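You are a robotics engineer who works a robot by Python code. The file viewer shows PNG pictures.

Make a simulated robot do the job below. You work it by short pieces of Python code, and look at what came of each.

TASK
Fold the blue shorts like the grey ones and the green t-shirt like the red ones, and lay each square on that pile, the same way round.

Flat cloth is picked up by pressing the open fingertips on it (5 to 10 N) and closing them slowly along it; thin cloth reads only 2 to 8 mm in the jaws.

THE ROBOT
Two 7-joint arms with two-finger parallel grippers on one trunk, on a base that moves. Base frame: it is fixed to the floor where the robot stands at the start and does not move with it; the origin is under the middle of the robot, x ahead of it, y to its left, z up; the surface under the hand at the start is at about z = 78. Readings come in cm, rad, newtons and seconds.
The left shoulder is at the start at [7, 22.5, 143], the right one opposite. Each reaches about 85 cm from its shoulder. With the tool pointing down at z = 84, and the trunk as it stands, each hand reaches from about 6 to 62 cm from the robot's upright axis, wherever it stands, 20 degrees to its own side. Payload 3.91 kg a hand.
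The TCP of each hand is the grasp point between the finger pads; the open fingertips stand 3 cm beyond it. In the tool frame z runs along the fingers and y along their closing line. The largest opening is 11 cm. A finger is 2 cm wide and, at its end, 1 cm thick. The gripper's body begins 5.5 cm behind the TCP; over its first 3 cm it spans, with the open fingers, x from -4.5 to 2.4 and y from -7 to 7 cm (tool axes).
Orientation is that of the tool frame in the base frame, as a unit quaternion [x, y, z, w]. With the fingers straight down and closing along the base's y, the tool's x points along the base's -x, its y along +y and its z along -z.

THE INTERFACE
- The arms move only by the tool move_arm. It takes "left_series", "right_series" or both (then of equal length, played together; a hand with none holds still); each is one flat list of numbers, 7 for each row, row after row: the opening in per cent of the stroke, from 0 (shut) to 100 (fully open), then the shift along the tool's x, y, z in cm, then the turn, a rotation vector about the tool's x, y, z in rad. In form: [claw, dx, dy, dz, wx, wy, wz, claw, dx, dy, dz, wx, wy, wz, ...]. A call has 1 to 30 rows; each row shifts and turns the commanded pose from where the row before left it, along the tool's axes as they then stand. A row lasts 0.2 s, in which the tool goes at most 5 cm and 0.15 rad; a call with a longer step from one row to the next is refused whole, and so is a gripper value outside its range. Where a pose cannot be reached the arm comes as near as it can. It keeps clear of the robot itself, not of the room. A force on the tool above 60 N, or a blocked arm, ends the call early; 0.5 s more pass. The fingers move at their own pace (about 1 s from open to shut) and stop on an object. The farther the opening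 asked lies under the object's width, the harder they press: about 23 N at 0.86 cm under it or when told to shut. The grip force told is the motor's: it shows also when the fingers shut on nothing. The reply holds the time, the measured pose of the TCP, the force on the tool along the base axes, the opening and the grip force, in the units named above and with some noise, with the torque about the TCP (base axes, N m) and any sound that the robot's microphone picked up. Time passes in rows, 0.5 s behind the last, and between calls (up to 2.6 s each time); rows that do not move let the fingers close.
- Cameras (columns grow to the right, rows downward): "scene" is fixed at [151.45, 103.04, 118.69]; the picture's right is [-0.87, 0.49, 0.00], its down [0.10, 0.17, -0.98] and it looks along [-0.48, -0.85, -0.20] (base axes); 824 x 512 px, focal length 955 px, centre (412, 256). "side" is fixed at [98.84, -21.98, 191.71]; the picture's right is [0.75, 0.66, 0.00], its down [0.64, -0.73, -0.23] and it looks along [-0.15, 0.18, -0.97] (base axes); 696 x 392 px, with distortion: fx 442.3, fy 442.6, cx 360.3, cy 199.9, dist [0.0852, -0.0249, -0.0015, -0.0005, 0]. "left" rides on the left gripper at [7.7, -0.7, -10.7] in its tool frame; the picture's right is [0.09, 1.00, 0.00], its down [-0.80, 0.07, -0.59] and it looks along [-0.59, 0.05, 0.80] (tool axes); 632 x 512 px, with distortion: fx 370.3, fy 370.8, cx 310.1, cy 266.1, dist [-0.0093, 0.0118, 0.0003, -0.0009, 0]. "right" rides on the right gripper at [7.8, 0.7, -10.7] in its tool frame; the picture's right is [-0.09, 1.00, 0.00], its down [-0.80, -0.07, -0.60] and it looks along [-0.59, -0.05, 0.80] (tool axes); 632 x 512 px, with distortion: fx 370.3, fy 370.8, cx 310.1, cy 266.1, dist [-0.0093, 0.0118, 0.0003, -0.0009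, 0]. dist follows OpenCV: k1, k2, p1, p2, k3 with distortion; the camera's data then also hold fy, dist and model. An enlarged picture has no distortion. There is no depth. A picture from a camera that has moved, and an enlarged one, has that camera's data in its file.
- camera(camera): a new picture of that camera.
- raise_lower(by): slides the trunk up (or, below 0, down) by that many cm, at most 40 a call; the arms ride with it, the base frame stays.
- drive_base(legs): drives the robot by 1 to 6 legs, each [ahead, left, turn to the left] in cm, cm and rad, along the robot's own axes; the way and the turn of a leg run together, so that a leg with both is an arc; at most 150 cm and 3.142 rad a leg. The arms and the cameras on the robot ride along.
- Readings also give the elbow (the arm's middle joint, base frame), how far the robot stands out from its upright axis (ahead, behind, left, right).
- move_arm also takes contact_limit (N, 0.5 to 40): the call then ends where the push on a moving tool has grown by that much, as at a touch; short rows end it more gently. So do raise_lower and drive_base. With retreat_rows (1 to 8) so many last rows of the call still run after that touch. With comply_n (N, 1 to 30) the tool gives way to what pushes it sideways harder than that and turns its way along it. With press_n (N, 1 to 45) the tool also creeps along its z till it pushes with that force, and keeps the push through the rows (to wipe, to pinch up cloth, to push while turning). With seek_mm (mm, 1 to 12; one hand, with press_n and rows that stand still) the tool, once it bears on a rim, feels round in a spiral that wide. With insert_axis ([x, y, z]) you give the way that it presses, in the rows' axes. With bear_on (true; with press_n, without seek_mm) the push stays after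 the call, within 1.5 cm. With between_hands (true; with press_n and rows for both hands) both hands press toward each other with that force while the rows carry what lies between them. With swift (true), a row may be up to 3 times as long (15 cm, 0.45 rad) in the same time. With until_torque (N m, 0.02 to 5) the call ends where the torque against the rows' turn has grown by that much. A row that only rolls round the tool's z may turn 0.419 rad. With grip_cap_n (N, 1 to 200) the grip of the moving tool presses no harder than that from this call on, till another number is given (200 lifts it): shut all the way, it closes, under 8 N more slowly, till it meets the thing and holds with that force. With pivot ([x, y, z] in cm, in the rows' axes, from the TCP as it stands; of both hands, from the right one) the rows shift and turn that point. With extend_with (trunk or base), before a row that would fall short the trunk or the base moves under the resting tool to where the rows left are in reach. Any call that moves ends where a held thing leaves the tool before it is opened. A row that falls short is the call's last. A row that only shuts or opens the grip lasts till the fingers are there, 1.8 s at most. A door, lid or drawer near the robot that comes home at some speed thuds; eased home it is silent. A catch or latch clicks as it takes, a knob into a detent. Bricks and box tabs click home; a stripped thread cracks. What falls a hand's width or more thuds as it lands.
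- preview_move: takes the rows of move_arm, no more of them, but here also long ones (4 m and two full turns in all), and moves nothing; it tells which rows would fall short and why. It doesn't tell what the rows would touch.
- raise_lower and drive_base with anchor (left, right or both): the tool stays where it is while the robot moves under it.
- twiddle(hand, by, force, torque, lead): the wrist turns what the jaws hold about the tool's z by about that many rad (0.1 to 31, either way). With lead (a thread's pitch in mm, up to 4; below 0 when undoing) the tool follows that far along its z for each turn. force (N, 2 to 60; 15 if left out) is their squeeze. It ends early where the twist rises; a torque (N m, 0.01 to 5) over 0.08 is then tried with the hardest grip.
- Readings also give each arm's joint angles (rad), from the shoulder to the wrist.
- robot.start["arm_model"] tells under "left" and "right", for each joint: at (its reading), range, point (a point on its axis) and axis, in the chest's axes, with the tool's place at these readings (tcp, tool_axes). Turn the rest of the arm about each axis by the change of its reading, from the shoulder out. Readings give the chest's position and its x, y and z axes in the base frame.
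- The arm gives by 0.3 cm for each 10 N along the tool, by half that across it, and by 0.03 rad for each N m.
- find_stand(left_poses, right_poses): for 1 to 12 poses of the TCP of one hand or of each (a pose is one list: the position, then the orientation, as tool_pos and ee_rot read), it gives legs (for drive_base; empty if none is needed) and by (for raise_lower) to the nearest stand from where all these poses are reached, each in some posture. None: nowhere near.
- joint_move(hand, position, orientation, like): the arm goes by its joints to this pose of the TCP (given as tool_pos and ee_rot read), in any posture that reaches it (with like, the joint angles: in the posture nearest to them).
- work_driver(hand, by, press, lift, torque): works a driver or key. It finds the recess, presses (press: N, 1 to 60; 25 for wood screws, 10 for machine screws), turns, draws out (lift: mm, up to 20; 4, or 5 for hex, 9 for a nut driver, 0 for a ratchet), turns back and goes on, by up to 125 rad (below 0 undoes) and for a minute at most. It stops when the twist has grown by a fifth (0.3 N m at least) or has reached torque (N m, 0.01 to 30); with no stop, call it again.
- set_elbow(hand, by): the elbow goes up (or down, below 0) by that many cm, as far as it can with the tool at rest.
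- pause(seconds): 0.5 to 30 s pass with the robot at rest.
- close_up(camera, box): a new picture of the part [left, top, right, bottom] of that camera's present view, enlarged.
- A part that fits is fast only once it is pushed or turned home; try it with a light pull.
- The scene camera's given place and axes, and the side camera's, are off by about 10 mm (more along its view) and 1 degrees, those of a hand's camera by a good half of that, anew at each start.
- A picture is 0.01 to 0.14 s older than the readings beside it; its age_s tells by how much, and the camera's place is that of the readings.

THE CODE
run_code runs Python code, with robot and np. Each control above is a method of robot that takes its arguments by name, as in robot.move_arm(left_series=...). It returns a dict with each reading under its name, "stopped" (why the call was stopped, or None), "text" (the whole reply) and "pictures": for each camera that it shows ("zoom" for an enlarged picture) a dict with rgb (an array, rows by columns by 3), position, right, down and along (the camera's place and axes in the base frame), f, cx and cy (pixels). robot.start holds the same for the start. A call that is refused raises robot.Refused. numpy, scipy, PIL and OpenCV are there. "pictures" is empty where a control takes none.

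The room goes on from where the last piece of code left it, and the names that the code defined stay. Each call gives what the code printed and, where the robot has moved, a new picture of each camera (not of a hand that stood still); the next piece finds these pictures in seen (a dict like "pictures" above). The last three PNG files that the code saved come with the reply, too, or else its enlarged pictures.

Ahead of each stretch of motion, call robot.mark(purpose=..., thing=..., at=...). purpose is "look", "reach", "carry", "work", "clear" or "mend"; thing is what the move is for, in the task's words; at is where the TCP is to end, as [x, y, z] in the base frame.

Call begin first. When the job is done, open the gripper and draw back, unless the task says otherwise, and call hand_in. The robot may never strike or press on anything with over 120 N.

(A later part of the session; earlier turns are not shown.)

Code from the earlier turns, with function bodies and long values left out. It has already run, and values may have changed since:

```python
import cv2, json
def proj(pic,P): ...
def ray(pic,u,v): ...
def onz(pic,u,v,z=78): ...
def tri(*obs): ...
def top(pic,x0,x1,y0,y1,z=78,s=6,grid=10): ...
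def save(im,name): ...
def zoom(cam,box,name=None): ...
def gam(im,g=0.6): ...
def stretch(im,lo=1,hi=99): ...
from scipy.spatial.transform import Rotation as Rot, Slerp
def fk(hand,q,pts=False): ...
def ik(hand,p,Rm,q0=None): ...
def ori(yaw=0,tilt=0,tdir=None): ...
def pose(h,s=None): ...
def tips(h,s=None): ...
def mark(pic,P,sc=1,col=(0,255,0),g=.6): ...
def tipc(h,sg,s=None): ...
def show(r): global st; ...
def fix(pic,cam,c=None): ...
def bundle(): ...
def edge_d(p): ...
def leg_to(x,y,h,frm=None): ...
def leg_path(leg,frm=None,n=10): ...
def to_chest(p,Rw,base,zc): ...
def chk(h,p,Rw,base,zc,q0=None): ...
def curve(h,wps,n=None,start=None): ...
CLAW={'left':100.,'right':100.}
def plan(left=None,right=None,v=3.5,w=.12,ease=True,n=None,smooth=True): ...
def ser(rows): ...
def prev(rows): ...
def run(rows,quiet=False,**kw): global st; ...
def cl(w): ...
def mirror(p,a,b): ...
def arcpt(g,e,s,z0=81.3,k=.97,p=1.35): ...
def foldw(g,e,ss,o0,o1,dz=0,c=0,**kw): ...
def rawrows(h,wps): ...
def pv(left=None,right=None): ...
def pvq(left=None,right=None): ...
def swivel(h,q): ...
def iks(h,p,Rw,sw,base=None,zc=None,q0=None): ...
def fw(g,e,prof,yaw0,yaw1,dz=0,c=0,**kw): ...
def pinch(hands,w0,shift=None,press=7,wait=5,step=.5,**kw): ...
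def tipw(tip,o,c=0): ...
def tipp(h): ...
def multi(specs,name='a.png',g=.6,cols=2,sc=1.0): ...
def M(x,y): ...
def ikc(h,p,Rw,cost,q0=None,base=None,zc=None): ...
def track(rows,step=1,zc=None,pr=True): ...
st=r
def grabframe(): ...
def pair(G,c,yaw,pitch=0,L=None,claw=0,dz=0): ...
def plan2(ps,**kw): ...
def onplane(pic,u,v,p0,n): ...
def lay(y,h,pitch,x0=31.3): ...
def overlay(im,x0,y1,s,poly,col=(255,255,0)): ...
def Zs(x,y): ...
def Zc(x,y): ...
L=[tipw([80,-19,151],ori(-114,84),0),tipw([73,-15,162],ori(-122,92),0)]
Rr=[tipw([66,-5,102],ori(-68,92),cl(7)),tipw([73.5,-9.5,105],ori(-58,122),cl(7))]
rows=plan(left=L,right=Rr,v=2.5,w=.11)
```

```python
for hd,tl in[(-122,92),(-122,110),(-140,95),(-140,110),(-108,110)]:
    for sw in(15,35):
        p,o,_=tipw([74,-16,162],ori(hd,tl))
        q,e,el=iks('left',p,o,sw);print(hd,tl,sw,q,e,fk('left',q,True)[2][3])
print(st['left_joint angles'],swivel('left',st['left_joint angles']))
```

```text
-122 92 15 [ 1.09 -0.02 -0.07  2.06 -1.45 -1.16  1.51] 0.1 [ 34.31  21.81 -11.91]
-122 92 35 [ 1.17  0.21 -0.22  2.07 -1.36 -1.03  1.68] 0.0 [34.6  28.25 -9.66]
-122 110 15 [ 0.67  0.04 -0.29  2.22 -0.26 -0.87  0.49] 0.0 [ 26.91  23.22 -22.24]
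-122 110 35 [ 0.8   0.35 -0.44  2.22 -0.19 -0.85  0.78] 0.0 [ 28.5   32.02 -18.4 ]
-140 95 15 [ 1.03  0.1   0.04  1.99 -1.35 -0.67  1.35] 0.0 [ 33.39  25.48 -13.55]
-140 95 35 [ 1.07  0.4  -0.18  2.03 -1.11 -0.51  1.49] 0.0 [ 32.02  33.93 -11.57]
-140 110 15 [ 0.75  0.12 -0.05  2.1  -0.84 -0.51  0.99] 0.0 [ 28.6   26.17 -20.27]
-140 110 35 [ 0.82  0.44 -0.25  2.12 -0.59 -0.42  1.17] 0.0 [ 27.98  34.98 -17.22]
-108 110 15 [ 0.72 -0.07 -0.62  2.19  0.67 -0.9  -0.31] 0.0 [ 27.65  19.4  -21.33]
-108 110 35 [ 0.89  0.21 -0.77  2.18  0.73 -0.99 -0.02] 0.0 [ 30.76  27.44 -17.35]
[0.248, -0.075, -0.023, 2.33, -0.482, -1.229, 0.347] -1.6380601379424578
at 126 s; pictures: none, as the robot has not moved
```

```python
def jm(h,tip,o,sw=None,like=None):
    global st
    p,o,_=tipw(tip,o)
    if like is None: like,e,el=iks(h,p,o,sw);print('like',like,e)
    r=robot.joint_move(hand=h,position=[float(x) for x in p],orientation=[float(x) for x in o.as_quat()],like=[float(x) for x in like]);st=r;return r
r=jm('left',[74,-16,162],ori(-124,104),25);print(r['stopped'],r['left_joint angles'])
rows=plan(right=Rr,v=2.5,w=.11);r=prev(rows)
if 'every row' in r['text']: r=run(rows)
```

```text
like [ 0.83  0.18 -0.24  2.19 -0.62 -0.94  0.95] 0.0
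Traceback (most recent call last):
  File "code68", line 7, in <module>
    r=jm('left',[74,-16,162],ori(-124,104),25);print(r['stopped'],r['left_joint angles'])
  File "code68", line 6, in jm
    r=robot.joint_move(hand=h,position=[float(x) for x in p],orientation=[float(x) for x in o.as_quat()],like=[float(x) for x in like]);st=r;return r
Refused: it found no way there; nothing moved
at 126 s; pictures: scene, side
```

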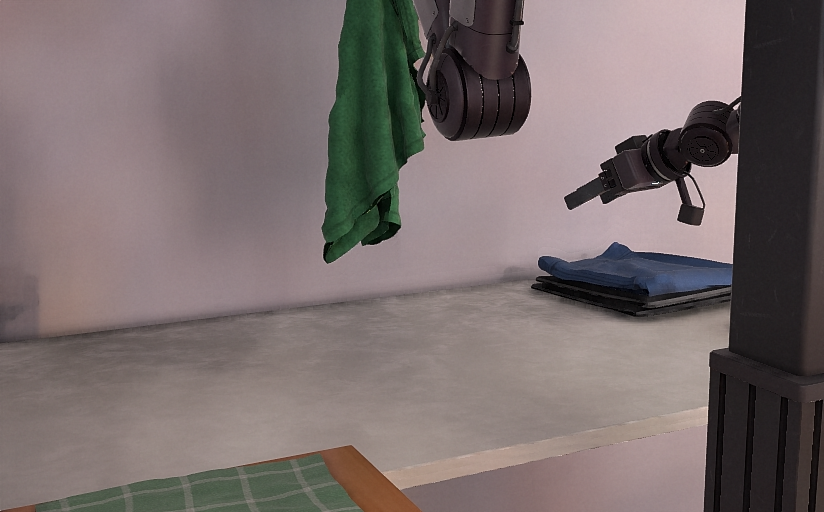

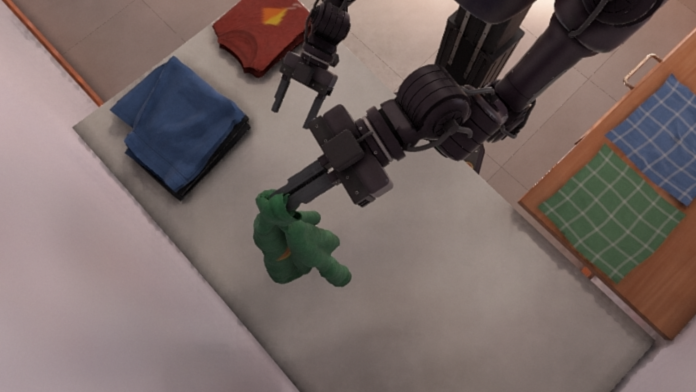

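```python
def fkw(h,q):
    x,y,hd=st['robot x, y, heading'];Rb=Rot.from_euler('z',hd);T,A=fk(h,q)
    return Rb.apply(T)+[x,y,st['chest position'][2]],Rb*Rot.from_matrix(A)
def jw(h,q1,ss=(.25,.5,.75,1),c=0):
    q0=np.array(st[h+'_joint angles']);return [(*fkw(h,q0+(np.array(q1)-q0)*s),c) for s in ss]
for tl,hd,x in[(104,-124,74),(110,-130,76),(104,-135,76)]:
    L=[tipw([82,-19,150],ori(-108+(hd+108)*.6,76+(tl-76)*.65),0),tipw([x,-16,162],ori(hd,tl),0)]
    rows=plan(left=L,right=Rr,v=2.5,w=.11);track({'left':rows['left']},2);r=prev(rows)
```

```text
left q4 [2.3  2.3  2.28 2.26 2.24 2.22 2.19] 
  q5 [-0.53 -0.73 -0.9  -0.97 -0.93 -0.77 -0.62] 
  q6 [-1.2  -1.15 -1.08 -1.04 -1.06 -1.07 -1.06] 
  q7 [0.33 0.34 0.39 0.46 0.47 0.43 0.4 ] 
  elbF [17. 18. 20. 22. 24. 25. 26.] elbL [19. 14. 12. 12. 12. 12. 13.] err 0.0 min elbow z 115.9
rows 13 | every row is in reach
left q4 [2.3  2.29 2.26 2.23 2.21 2.18] 
  q5 [-0.55 -0.85 -1.   -1.06 -1.05 -0.98] 
  q6 [-1.19 -1.08 -0.94 -0.86 -0.85 -0.86] 
  q7 [0.33 0.4  0.5  0.56 0.58 0.56] 
  elbF [17. 18. 20. 23. 24. 26.] elbL [18. 14. 14. 14. 13. 12.] err 0.0 min elbow z 115.9
rows 12 | every row is in reach
left q4 [2.3  2.27 2.22 2.17 2.14 2.1 ] 
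  q5 [-0.58 -1.08 -1.32 -1.4  -1.42 -1.39] 
  q6 [-1.21 -1.14 -1.   -0.92 -0.9  -0.9 ] 
  q7 [0.32 0.5  0.69 0.8  0.87 0.89] 
  elbF [17. 20. 24. 26. 28. 29.] elbL [17. 12. 13. 13. 13. 12.] err 0.0 min elbow z 116.2
rows 12 | every row is in reach
at 126 s; pictures: scene, side
```

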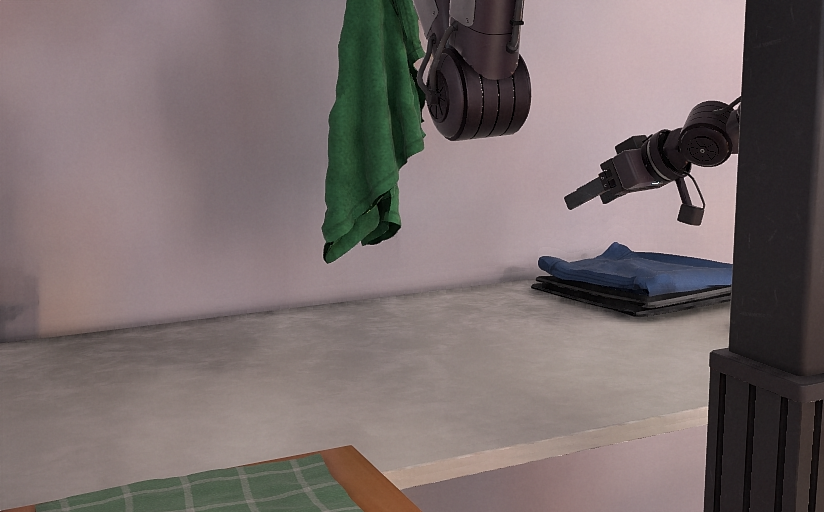

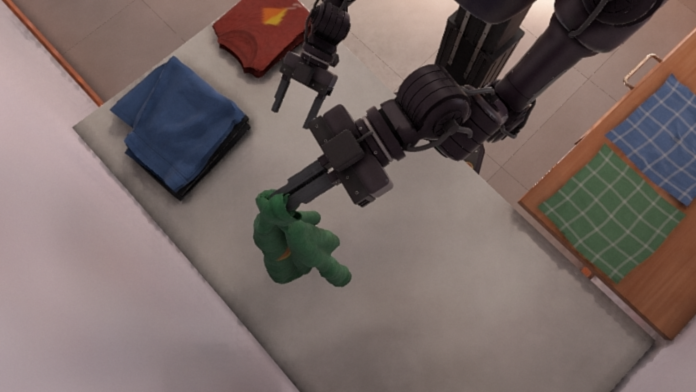

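```python
r=show(robot.set_elbow(hand='left',by=4));print(r['left_joint angles'])
L=[tipw([82,-19,150],ori(-114,92),0),tipw([75,-16,162],ori(-122,102),0)]
rows=plan(left=L,right=Rr,v=2.2,w=.1);T_=track({'left':rows['left']},2);r=prev(rows)
if 'every row' in r['text'] and T_['left'][:,10].min()>18.5: r=run(rows)
```

```text
t 128.0 stopped None base [76.36, 39.22, -1.667] chest z 144.08
  left [ 84.73 -16.93 139.64] z [-0.3  -0.92 -0.24] y [ 0.95 -0.31  0.  ] F [-0.9 -0.9 -3.6] w 0.37 g 22.9 elb [108.1, 15.8, 119.5]
  right [ 60.35   0.58 100.39] z [ 0.18 -0.86 -0.47] y [ 0.98  0.21 -0.  ] F [-3.8  1.5 -1.3] w 6.97 g 0.1 elb [31.1, 34.9, 124.0]
  >> stops so far: 2
[0.417, 0.391, -0.11, 2.309, -0.88, -1.119, 1.173]
left q4 [2.29 2.3  2.3  2.3  2.27 2.24 2.21] 
  q5 [-0.83 -0.79 -0.73 -0.69 -0.76 -0.77 -0.74] 
  q6 [-1.08 -1.03 -0.98 -0.95 -0.94 -0.96 -0.98] 
  q7 [1.14 1.11 1.07 1.05 1.09 1.11 1.1 ] 
  elbF [20. 21. 22. 23. 26. 28. 30.] elbL [34. 34. 34. 34. 33. 31. 29.] err 0.0 min elbow z 119.9
rows 14 | every row is in reach
t 131.9 stopped None base [76.36, 39.22, -1.667] chest z 144.03
  left [ 76.59 -13.52 161.41] z [-0.52 -0.83  0.21] y [ 0.85 -0.53 -0.  ] F [ 1.5 -1.8 -4.5] w 0.37 g 23.5 elb [101.9, 5.4, 127.1]
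  right [ 72.16  -7.27 103.41] z [ 0.45 -0.72  0.53] y [0.85 0.53 0.  ] F [-5.4  1.1 -0.7] w 6.97 g 0.1 elb [50.7, 28.7, 114.6]
  >> left joints allow a turn about the tool's z of: [5.061, -1.047] | right joints allow a turn about the tool's z of: [4.014, -4.189] | stops so far: 2
at 132 s; pictures: scene, right, left, side
```

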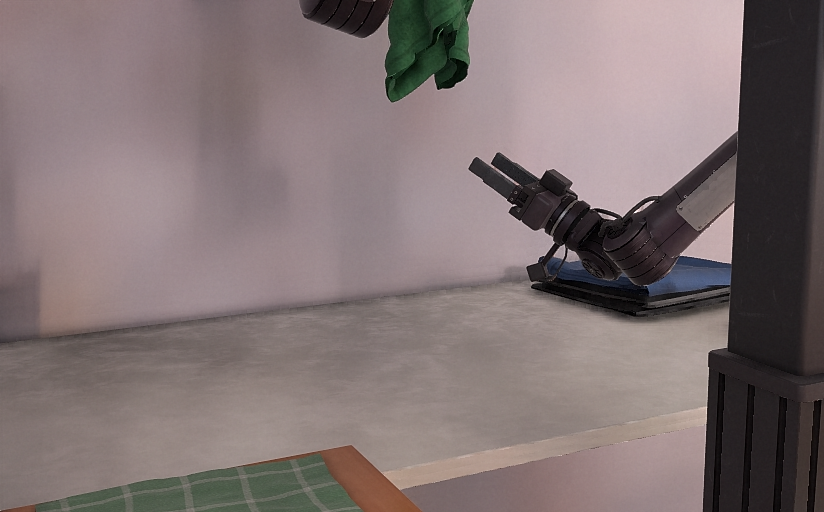

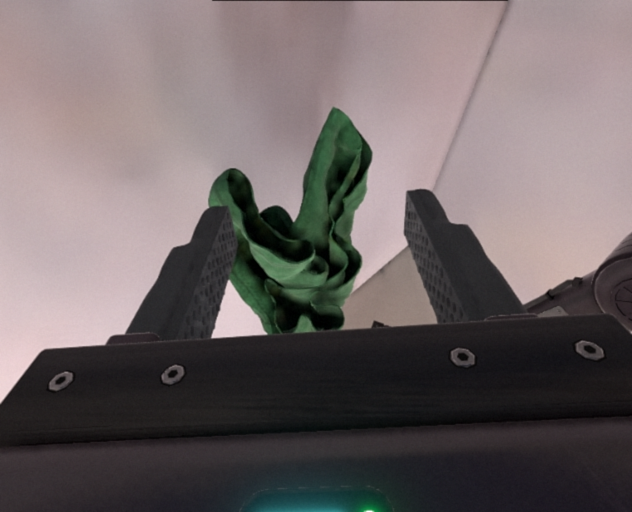

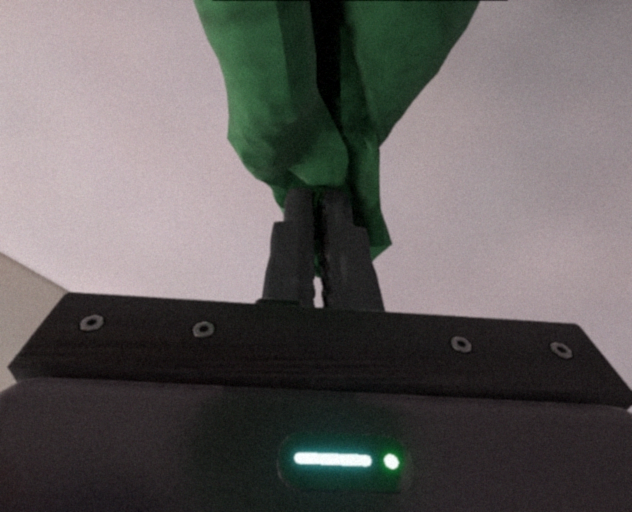

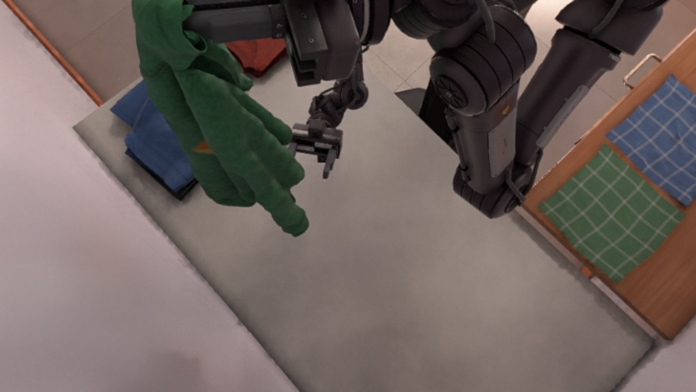

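```python
def green(im):
    im=im.astype(int);return (im[...,1]>im[...,0]+12)&(im[...,1]>im[...,2]+6)
def lowest(pic,box=None):
    m=green(pic['rgb']).copy()
    if box is not None:
        k=np.zeros_like(m);k[box[1]:box[3],box[0]:box[2]]=1;m&=k
    m=cv2.morphologyEx(m.astype(np.uint8),cv2.MORPH_OPEN,np.ones((2,2),np.uint8))>0
    v,u=np.nonzero(m);i=v>=v.max()-1;return u[i].mean(),v.max()
for i in range(5):
    r=robot.pause(seconds=.6);st=r
    a=robot.camera(camera='scene')['pictures']['scene'];print(r['t'],lowest(a,[300,0,520,200]))
ps=multi([('right',[190,80,420,340]),('scene',[365,0,495,115]),('side',[200,130,340,250])],sc=1.3,g=.5,cols=3)
```

```text
134.7 (np.float64(389.8), np.int64(101))
135.3 (np.float64(391.25), np.int64(102))
135.9 (np.float64(390.25), np.int64(102))
136.5 (np.float64(390.25), np.int64(102))
137.1 (np.float64(390.8), np.int64(101))
at 137 s; pictures: scene, side
```

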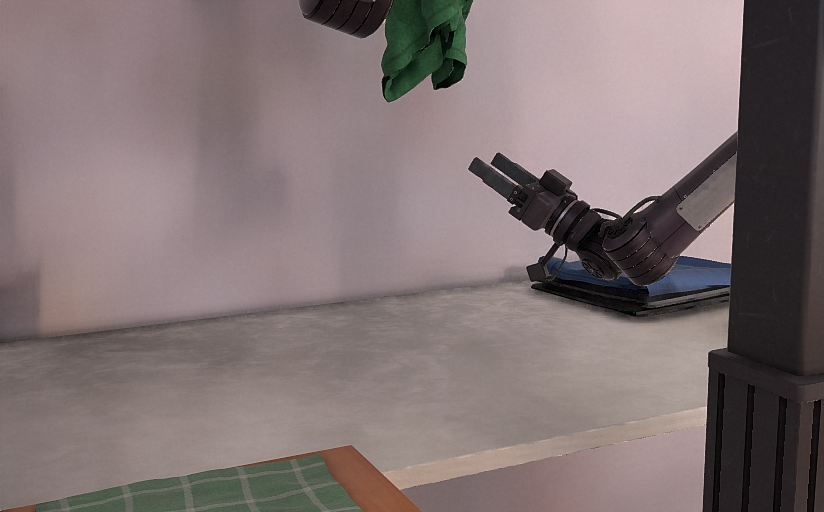

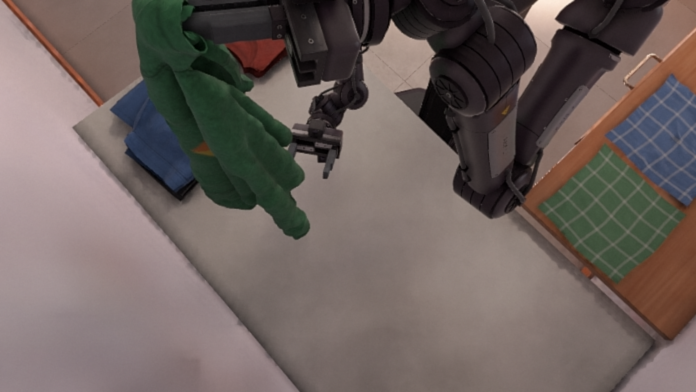

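View /workdir/runs/start0/a.png

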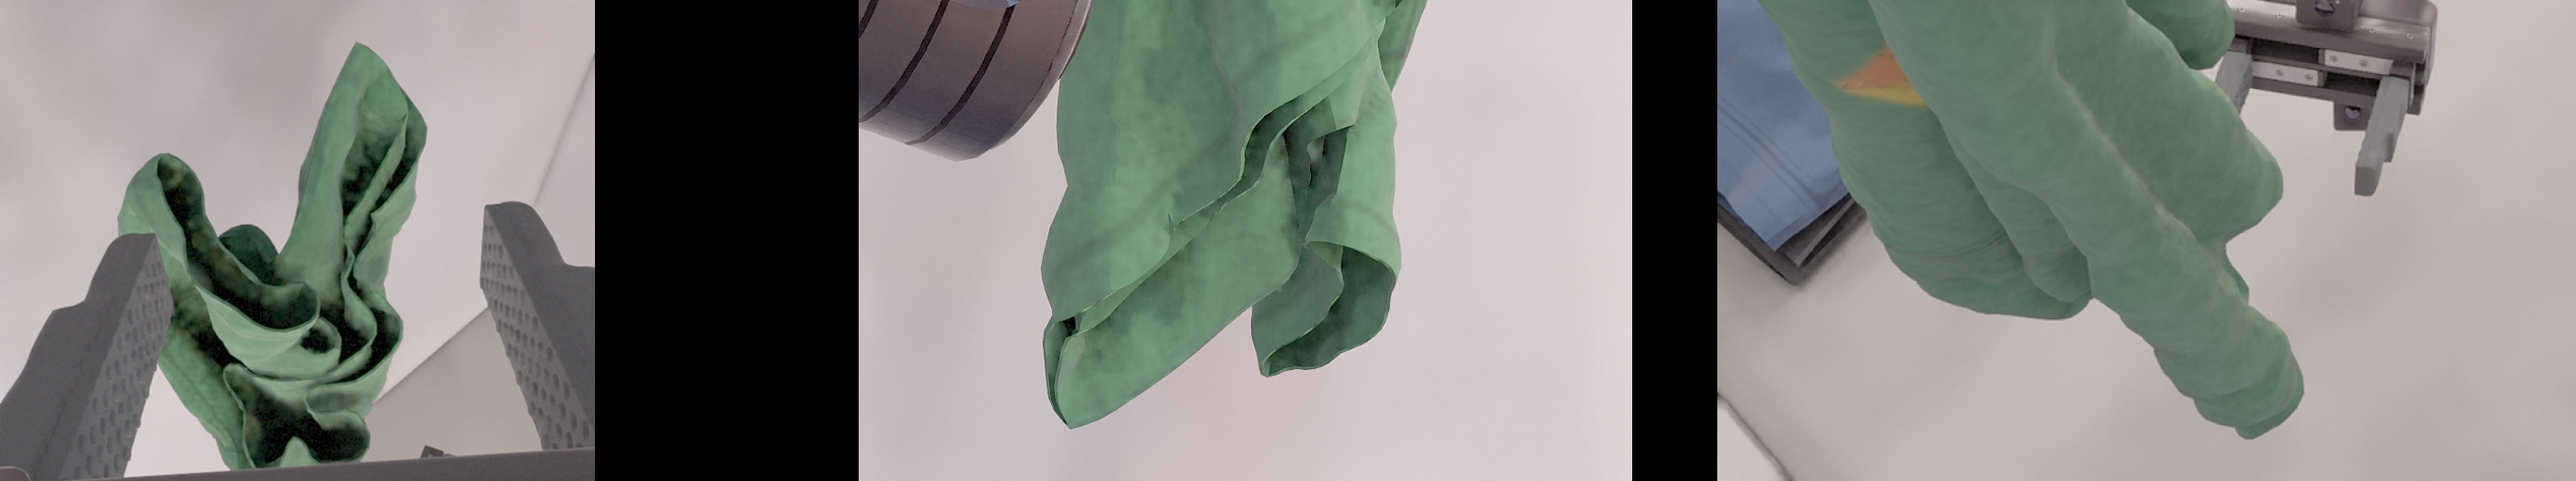

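```python
k=2784/2576
def Mk(x,y): return M(x*k,y*k)
print(tri(Mk(357,43),Mk(1070,428),Mk(2250,432)))
print('seam',tri(Mk(322,205),Mk(1250,305)),tri(Mk(305,270),Mk(1295,270)))
print('hem bend',tri(Mk(425,130),Mk(1050,322)))
print('sleeve',tri(Mk(163,155),Mk(1267,375)),tri(Mk(315,300),Mk(1305,243)))
```

```text
(array([ 82.64, -20.56, 113.05]), [np.float64(0.21780091033750124), np.float64(0.19399463540735346), np.float64(0.24421230317501444)])
seam (array([ 77.88, -17.25, 117.03]), [np.float64(0.41214082949436465), np.float64(0.41214082949437814)]) (array([ 76.25, -16.1 , 118.44]), [np.float64(0.07268518171072175), np.float64(0.07268518171072387)])
hem bend (array([ 84.55, -18.2 , 116.99]), [np.float64(0.3546183658303177), np.float64(0.3546183658303318)])
sleeve (array([ 73.63, -22.31, 114.71]), [np.float64(0.03563821896617433), np.float64(0.03563821896619635)]) (array([ 76.16, -15.2 , 119.43]), [np.float64(0.28864821433060384), np.float64(0.2886482143305935)])
at 137 s; pictures: none, as the robot has not moved
```

```python
oB=ori(-42,126)
Rr=[tipw([79,-16.5,110.3],ori(-47,125),cl(6)),tipw([83.4,-20.5,115.5],oB,cl(6))]
rows=plan(right=Rr,v=2.2,w=.1);track(rows,2);r=prev(rows)
if 'every row' in r['text']: r=run(rows)
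ps=multi([('right',[190,100,450,310]),('scene',[350,30,510,140])],sc=1.1,g=.5)
```

```text
right q4 [0.83 0.78 0.72 0.68 0.66] 
  q5 [0.97 0.9  0.83 0.77 0.72] 
  q6 [1.03 1.04 1.06 1.06 1.03] 
  q7 [0.9  0.91 0.93 0.94 0.95] 
  elbF [14. 16. 19. 21. 23.] elbL [24. 22. 21. 20. 19.] err 0.0 min elbow z 114.9
rows 10 | every row is in reach
t 140.2 stopped None base [76.36, 39.22, -1.667] chest z 144.02
  left [ 76.65 -13.57 161.38] z [-0.52 -0.83  0.21] y [ 0.85 -0.53 -0.  ] F [ 1.2 -1.2 -3.8] w 0.37 g 23.1 elb [101.9, 5.4, 127.1]
  right [ 81.47 -18.84 113.82] z [ 0.6  -0.55  0.59] y [0.67 0.74 0.01] F [-4.4  2.6 -1.9] w 5.98 g 0.0 elb [54.7, 18.3, 118.7]
  >> right joints allow a turn about the tool's z of: [3.665, -1.047] | stops so far: 2
at 140 s; pictures: scene, right, side, a.png
```

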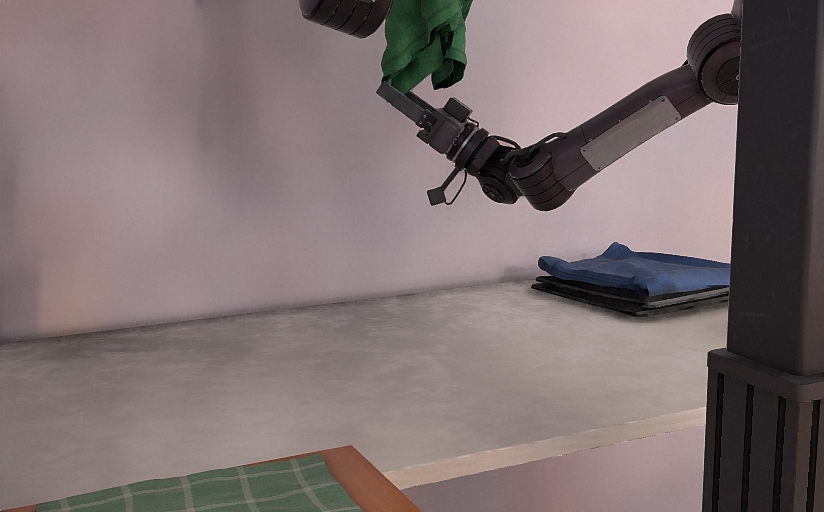

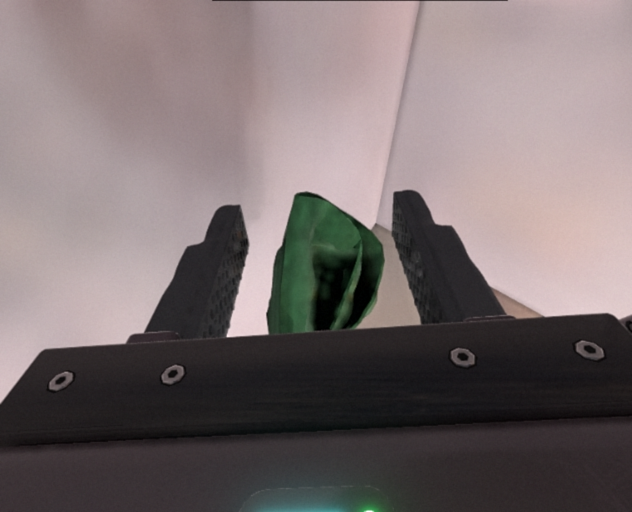

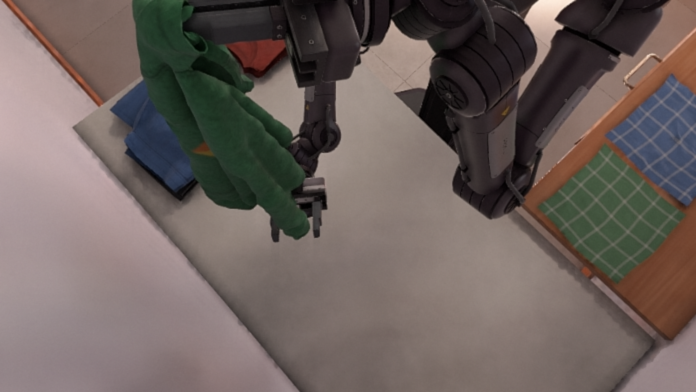

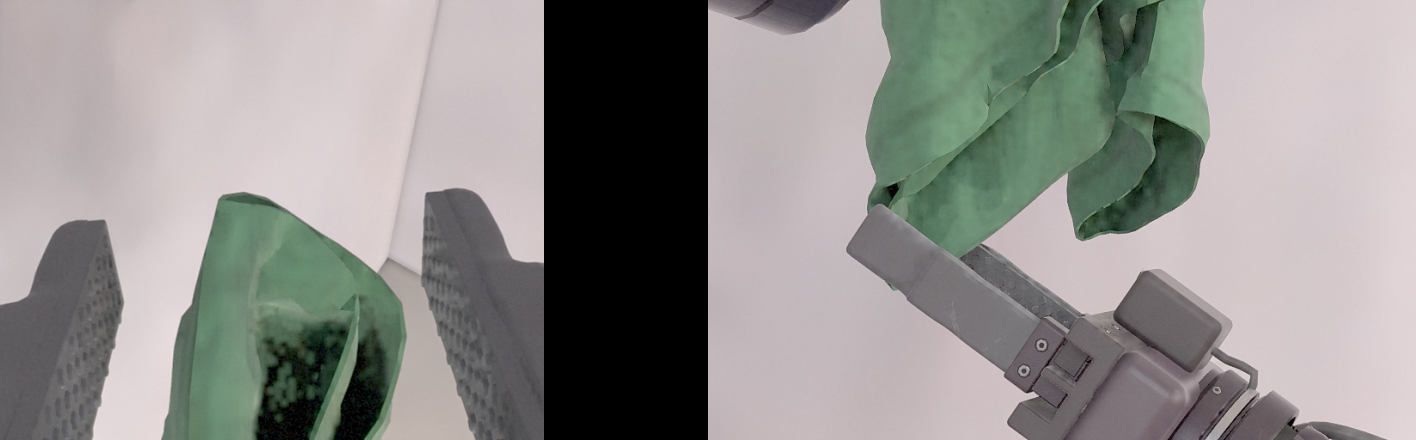

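```python
def grip(h,w0,n=5,hold=2):
    return run({h:np.array([[cl(w0*(1-(i+1)/n)),0,0,0,0,0,0] for i in range(n)]+[[0]*7]*hold,float)})
r=grip('right',6)
def orr(hd,tilt,roll=0): return ori(hd,tilt)*Rot.from_euler('z',roll,degrees=True)
L=[tipw([94,-17,150],ori(-116,95),0),tipw([103,-16,131],ori(-116,90),0),tipw([98,-15,114],ori(-124,90),0),tipw([93,-15,108],ori(-130,92),0)]
Rr=[tipw([73,-20,122],orr(-45,112,15),0),tipw([67,-19,135],orr(-48,102,50),0),tipw([73,-18,146],orr(-48,98,90),0),tipw([78,-17,150],orr(-46,97,110),0)]
rows=plan(left=L,right=Rr,v=3.2,w=.12);T_=track(rows,3);r=prev(rows)
```

```text
t 147.8 stopped None base [76.36, 39.22, -1.667] chest z 144.02
  left [ 76.67 -13.58 161.37] z [-0.52 -0.83  0.21] y [ 0.85 -0.53 -0.  ] F [ 1.3 -1.2 -3.8] w 0.37 g 23.1 elb [101.9, 5.4, 127.1]
  right [ 81.5  -18.84 113.81] z [ 0.6  -0.54  0.59] y [0.67 0.74 0.  ] F [-3.9  3.7 -1.8] w 0.43 g 6.0 elb [54.9, 18.3, 118.7]
  >> right joints allow a turn about the tool's z of: [3.665, -1.047] | stops so far: 2
left q4 [2.22 2.3  2.34 2.33 2.24 2.12 1.95 1.74 1.56] 
  q5 [-0.82 -1.08 -1.13 -1.13 -1.12 -1.09 -1.08 -1.07 -1.08] 
  q6 [-0.96 -0.78 -0.6  -0.41 -0.23 -0.1   0.03  0.13  0.21] 
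  q7 [ 1.14  1.3   1.24  1.06  0.81  0.56  0.31  0.09 -0.06] 
  elbF [30. 26. 21. 15.  9.  5.  2.  2.  4.] elbL [29. 33. 35. 33. 30. 28. 26. 25. 25.] err 0.0 min elbow z 114.3
right q4 [0.74 1.13 1.42 1.66 1.87 2.01 2.08 2.09 2.06] 
  q5 [ 0.74  0.67  0.57  0.45  0.3   0.14 -0.03 -0.22 -0.53] 
  q6 [ 0.95  0.69  0.5   0.33  0.16  0.   -0.17 -0.33 -0.48] 
  q7 [1.   1.06 1.14 1.36 1.69 2.07 2.46 2.86 2.98] 
  elbF [23. 23. 22. 21. 20. 20. 22. 25. 27.] elbL [20. 29. 36. 40. 44. 46. 44. 42. 33.] err 0.0 min elbow z 118.7
rows 25 | every row is in reach
at 148 s; pictures: scene, right, side
```

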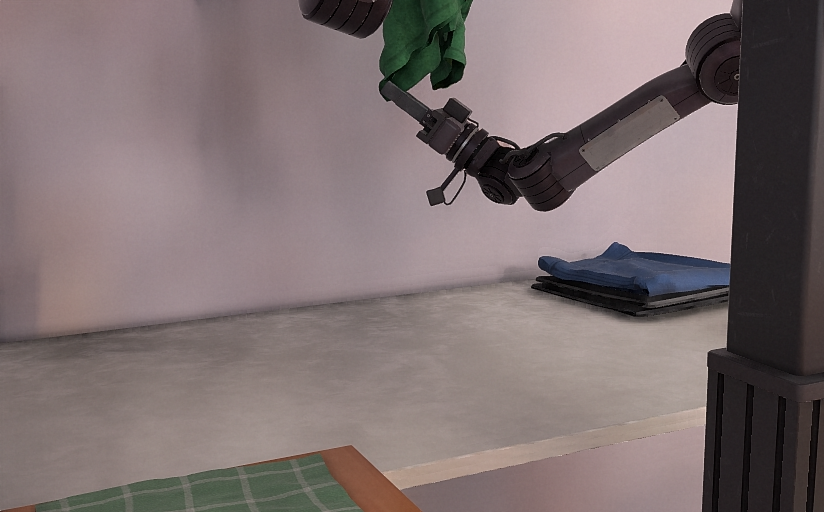

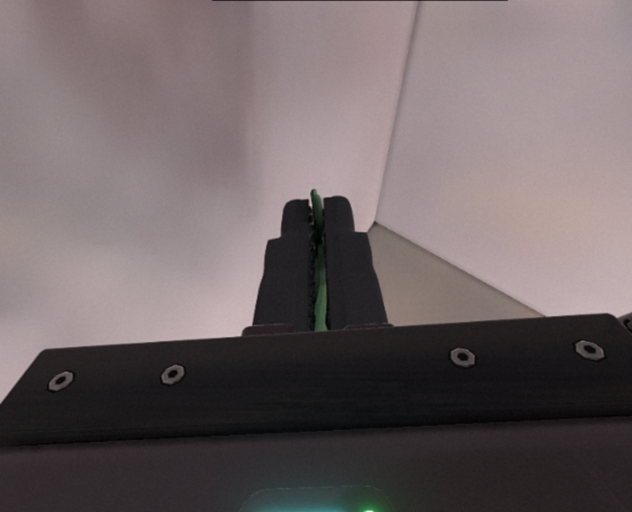

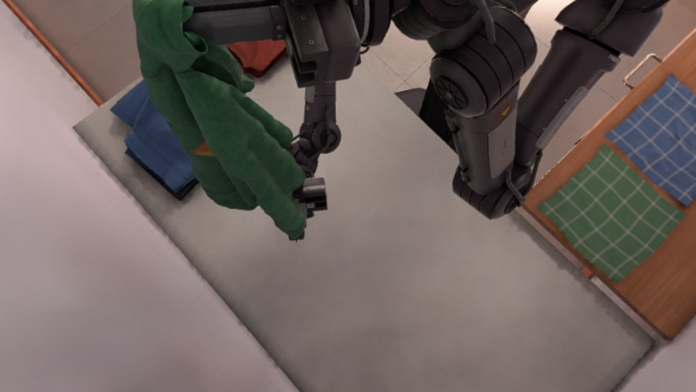

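```python
robot.mark(purpose='work',thing='green t-shirt',at=[78,-17,150])
Rr=[tipw([73,-20,122],orr(-45,112,12),0),tipw([67,-19,135],orr(-48,102,40),0),tipw([73,-18,146],orr(-48,98,72),0),tipw([78,-17,150],orr(-46,97,85),0)]
rows=plan(left=L,right=Rr,v=3.0,w=.12);r=prev(rows)
if 'every row' in r['text']: r=run(rows)
```

```text
rows 25 | every row is in reach
t 153.8 stopped None base [76.36, 39.22, -1.667] chest z 144.08
  left [ 94.98 -12.74 107.93] z [-0.64 -0.77  0.03] y [ 0.77 -0.64 -0.  ] F [ 2.2 -0.1 -2.4] w 0.37 g 23.3 elb [100.8, 33.4, 114.3]
  right [ 75.96 -14.82 149.69] z [ 0.69 -0.71  0.12] y [-0.02  0.15  0.99] F [-2.8  0.1 -3.6] w 0.4 g 5.7 elb [33.8, 14.5, 133.1]
  >> left joints allow a turn about the tool's z of: [3.84, -2.793] | right joints allow a turn about the tool's z of: [0.698, -6.283] | stops so far: 2
at 154 s; pictures: scene, right, left, side
```

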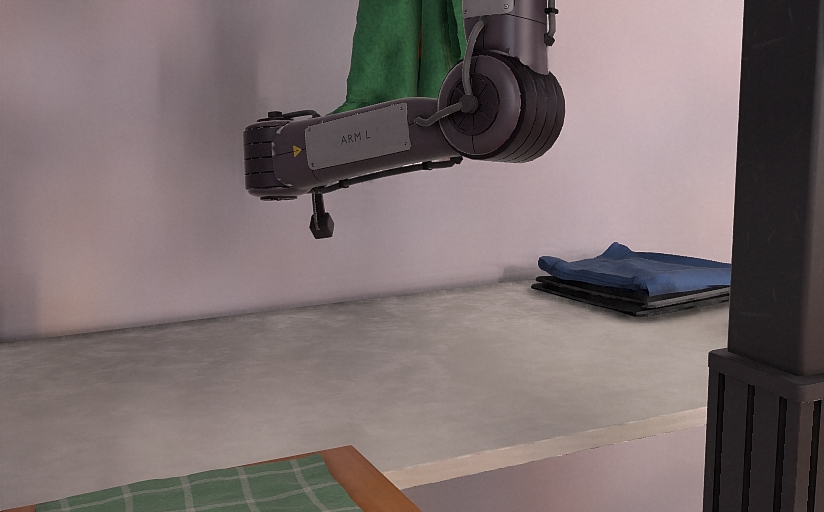

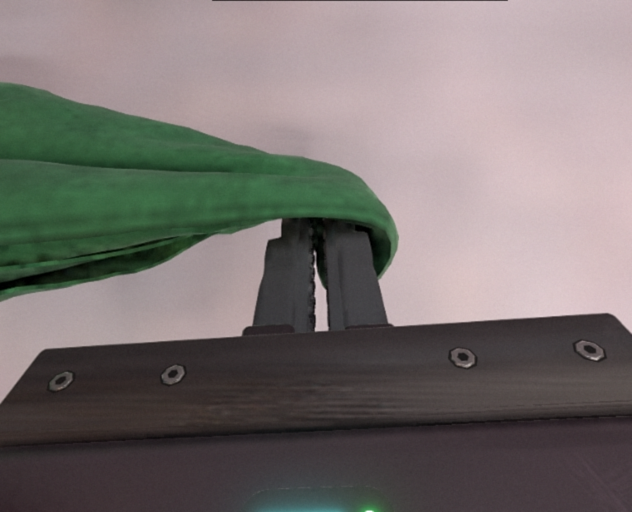

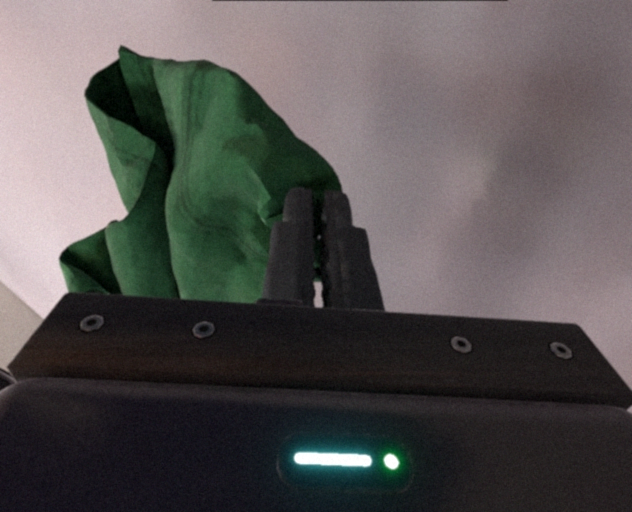

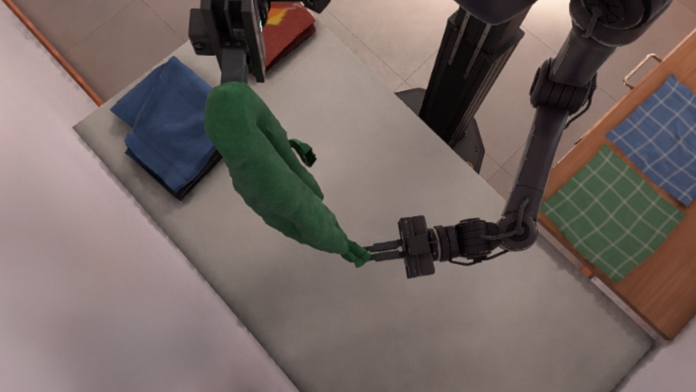

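```python
robot.mark(purpose='reach',thing='green t-shirt',at=[90,-12,116])
CLAW['left']=cl(5)
L=[tipw([97,-11,106.5],ori(-134,100),cl(7)),tipw([99,-8,106],ori(-140,108),cl(7))]
Rr=[tipw([78.5,-19,149],orr(-46,66,85),0),tipw([79,-21,149],orr(-46,38,85),0)]
rows=plan(left=L,right=Rr,v=3.0,w=.11)
rows={'left':np.vstack([[[cl(5),0,0,0,0,0,0]]*2,rows['left']]),'right':np.vstack([np.zeros((2,7)),rows['right']])}
T_=track({'right':rows['right']},3);r=prev(rows)
if 'every row' in r['text']: r=run(rows)
```

```text
right q4 [2.07 2.02 1.75 1.41 0.81] 
  q5 [-0.26 -0.55 -1.44 -1.45 -1.45] 
  q6 [-0.4  -0.43 -0.7  -0.4   0.28] 
  q7 [2.78 2.97 2.98 2.98 2.98] 
  elbF [29. 30. 35. 36. 33.] elbL [40. 39. 25. 27. 22.] err 3.8 min elbow z 133.0
rows 13 | right hand would fall short: row 8, 9, 10, 11, 12 (row 8: joint 5, 7 at its end (1 is at the shoulder); short by 0.4 cm and 0.087 rad; another posture of the arm reaches the last pose; with extend_with the robot looks for a place from which the rows are in reach)
at 155 s; pictures: scene, side
```

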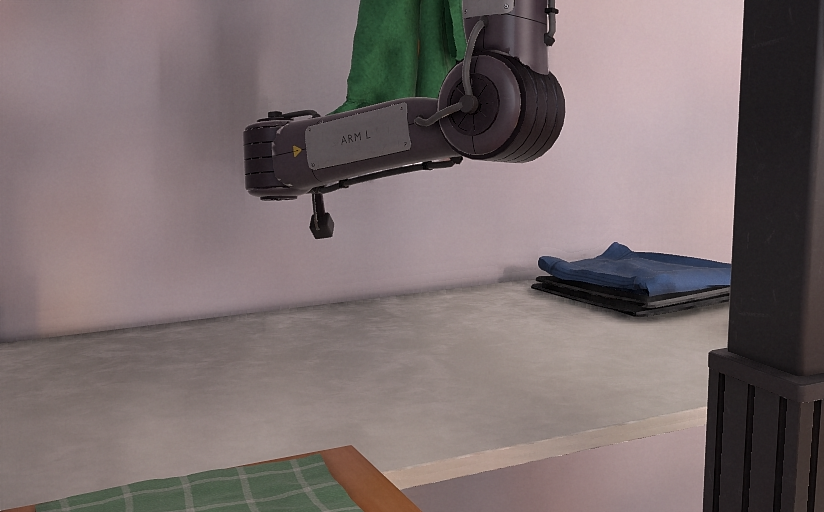

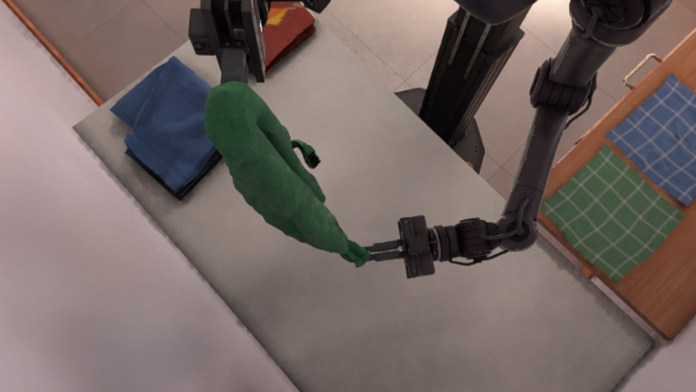

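```python
Rr=[tipw([78.5,-18,149],orr(-48,88,10),0),tipw([79,-19,148],orr(-52,78,-70),0)]
CLAW['left']=cl(5)
rows=plan(left=L,right=Rr,v=3.0,w=.14)
rows={'left':np.vstack([[[cl(5),0,0,0,0,0,0]]*2,rows['left']]),'right':np.vstack([np.zeros((2,7)),rows['right']])}
T_=track({'right':rows['right']},3);r=prev(rows)
if 'every row' in r['text']: r=run(rows)
```

```text
right q4 [2.07 2.06 2.05 2.04 2.03 2.01 1.99 1.97] 
  q5 [-0.26 -0.28 -0.32 -0.36 -0.39 -0.45 -0.5  -0.55] 
  q6 [-0.4  -0.39 -0.39 -0.41 -0.44 -0.41 -0.4  -0.42] 
  q7 [2.78 2.63 2.34 2.04 1.74 1.45 1.16 0.87] 
  elbF [29. 29. 29. 30. 30. 30. 31. 31.] elbL [40. 40. 41. 41. 41. 41. 41. 40.] err 0.0 min elbow z 133.1
rows 24 | every row is in reach
t 161.7 stopped None base [76.36, 39.22, -1.667] chest z 144.05
  left [101.14  -6.07 105.12] z [-0.73 -0.61  0.31] y [ 0.64 -0.77  0.  ] F [ 3.3 -0.8 -1.8] w 7.01 g 0.1 elb [112.1, 32.1, 117.5]
  right [ 77.21 -16.63 148.61] z [ 0.6  -0.77 -0.21] y [ 0.15  0.37 -0.92] F [-1.8  1.1 -4. ] w 0.4 g 5.6 elb [33.69, 12.3, 149.0]
  >> left joints allow a turn about the tool's z of: [4.538, -3.316] | right joints allow a turn about the tool's z of: [3.142, -4.363] | stops so far: 2
at 162 s; pictures: scene, right, left, side
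```

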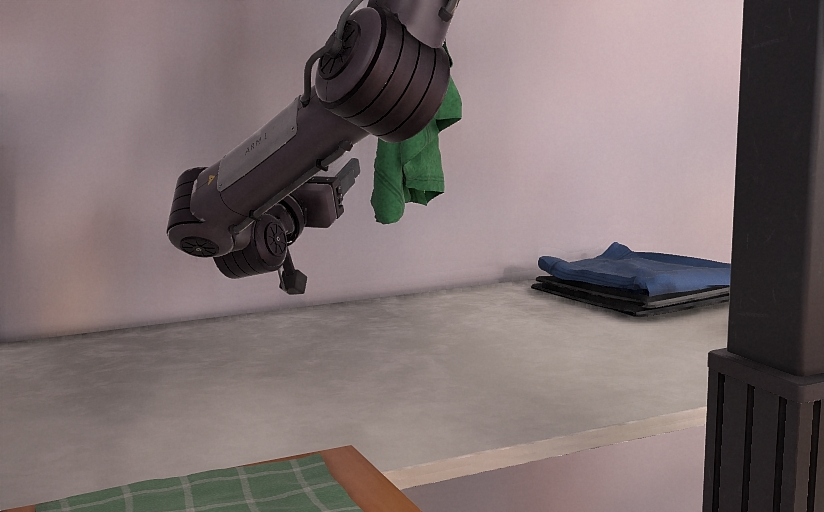

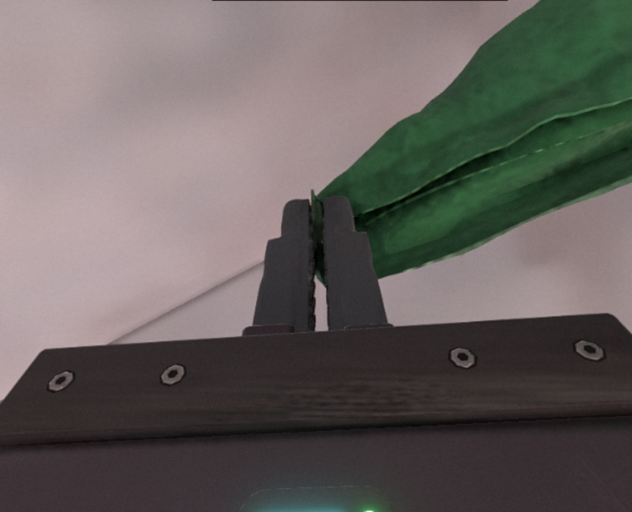

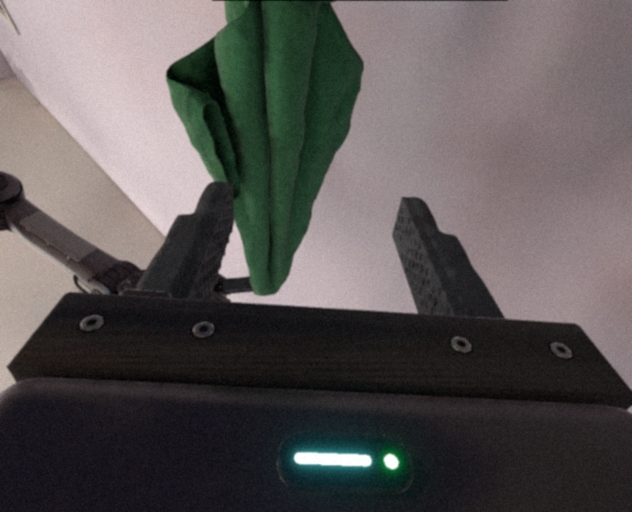

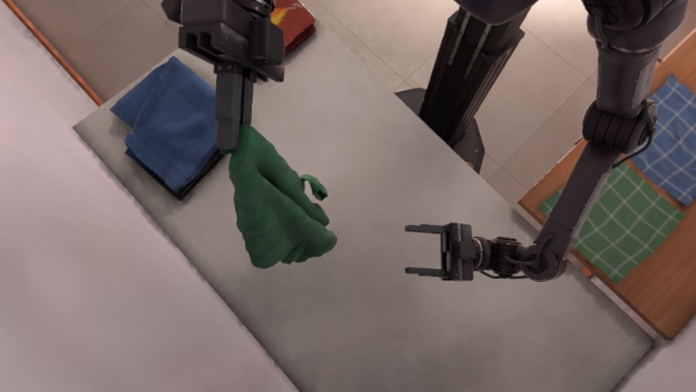

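```python
r=robot.pause(seconds=2);st=r;print(r['right_joint angles'],r['left_joint angles'])
ps=multi([('left',[130,0,380,240]),('side',[255,140,365,240]),('scene',[350,20,510,235]),('right',[400,0,632,260])],sc=1.25,g=.5)
```

```text
[1.758, 0.682, -1.389, 1.993, -0.586, -0.445, 0.747] [-0.206, 0.456, 0.223, 1.185, -1.204, 0.974, -0.251]
at 164 s; pictures: scene, side, a.png
```

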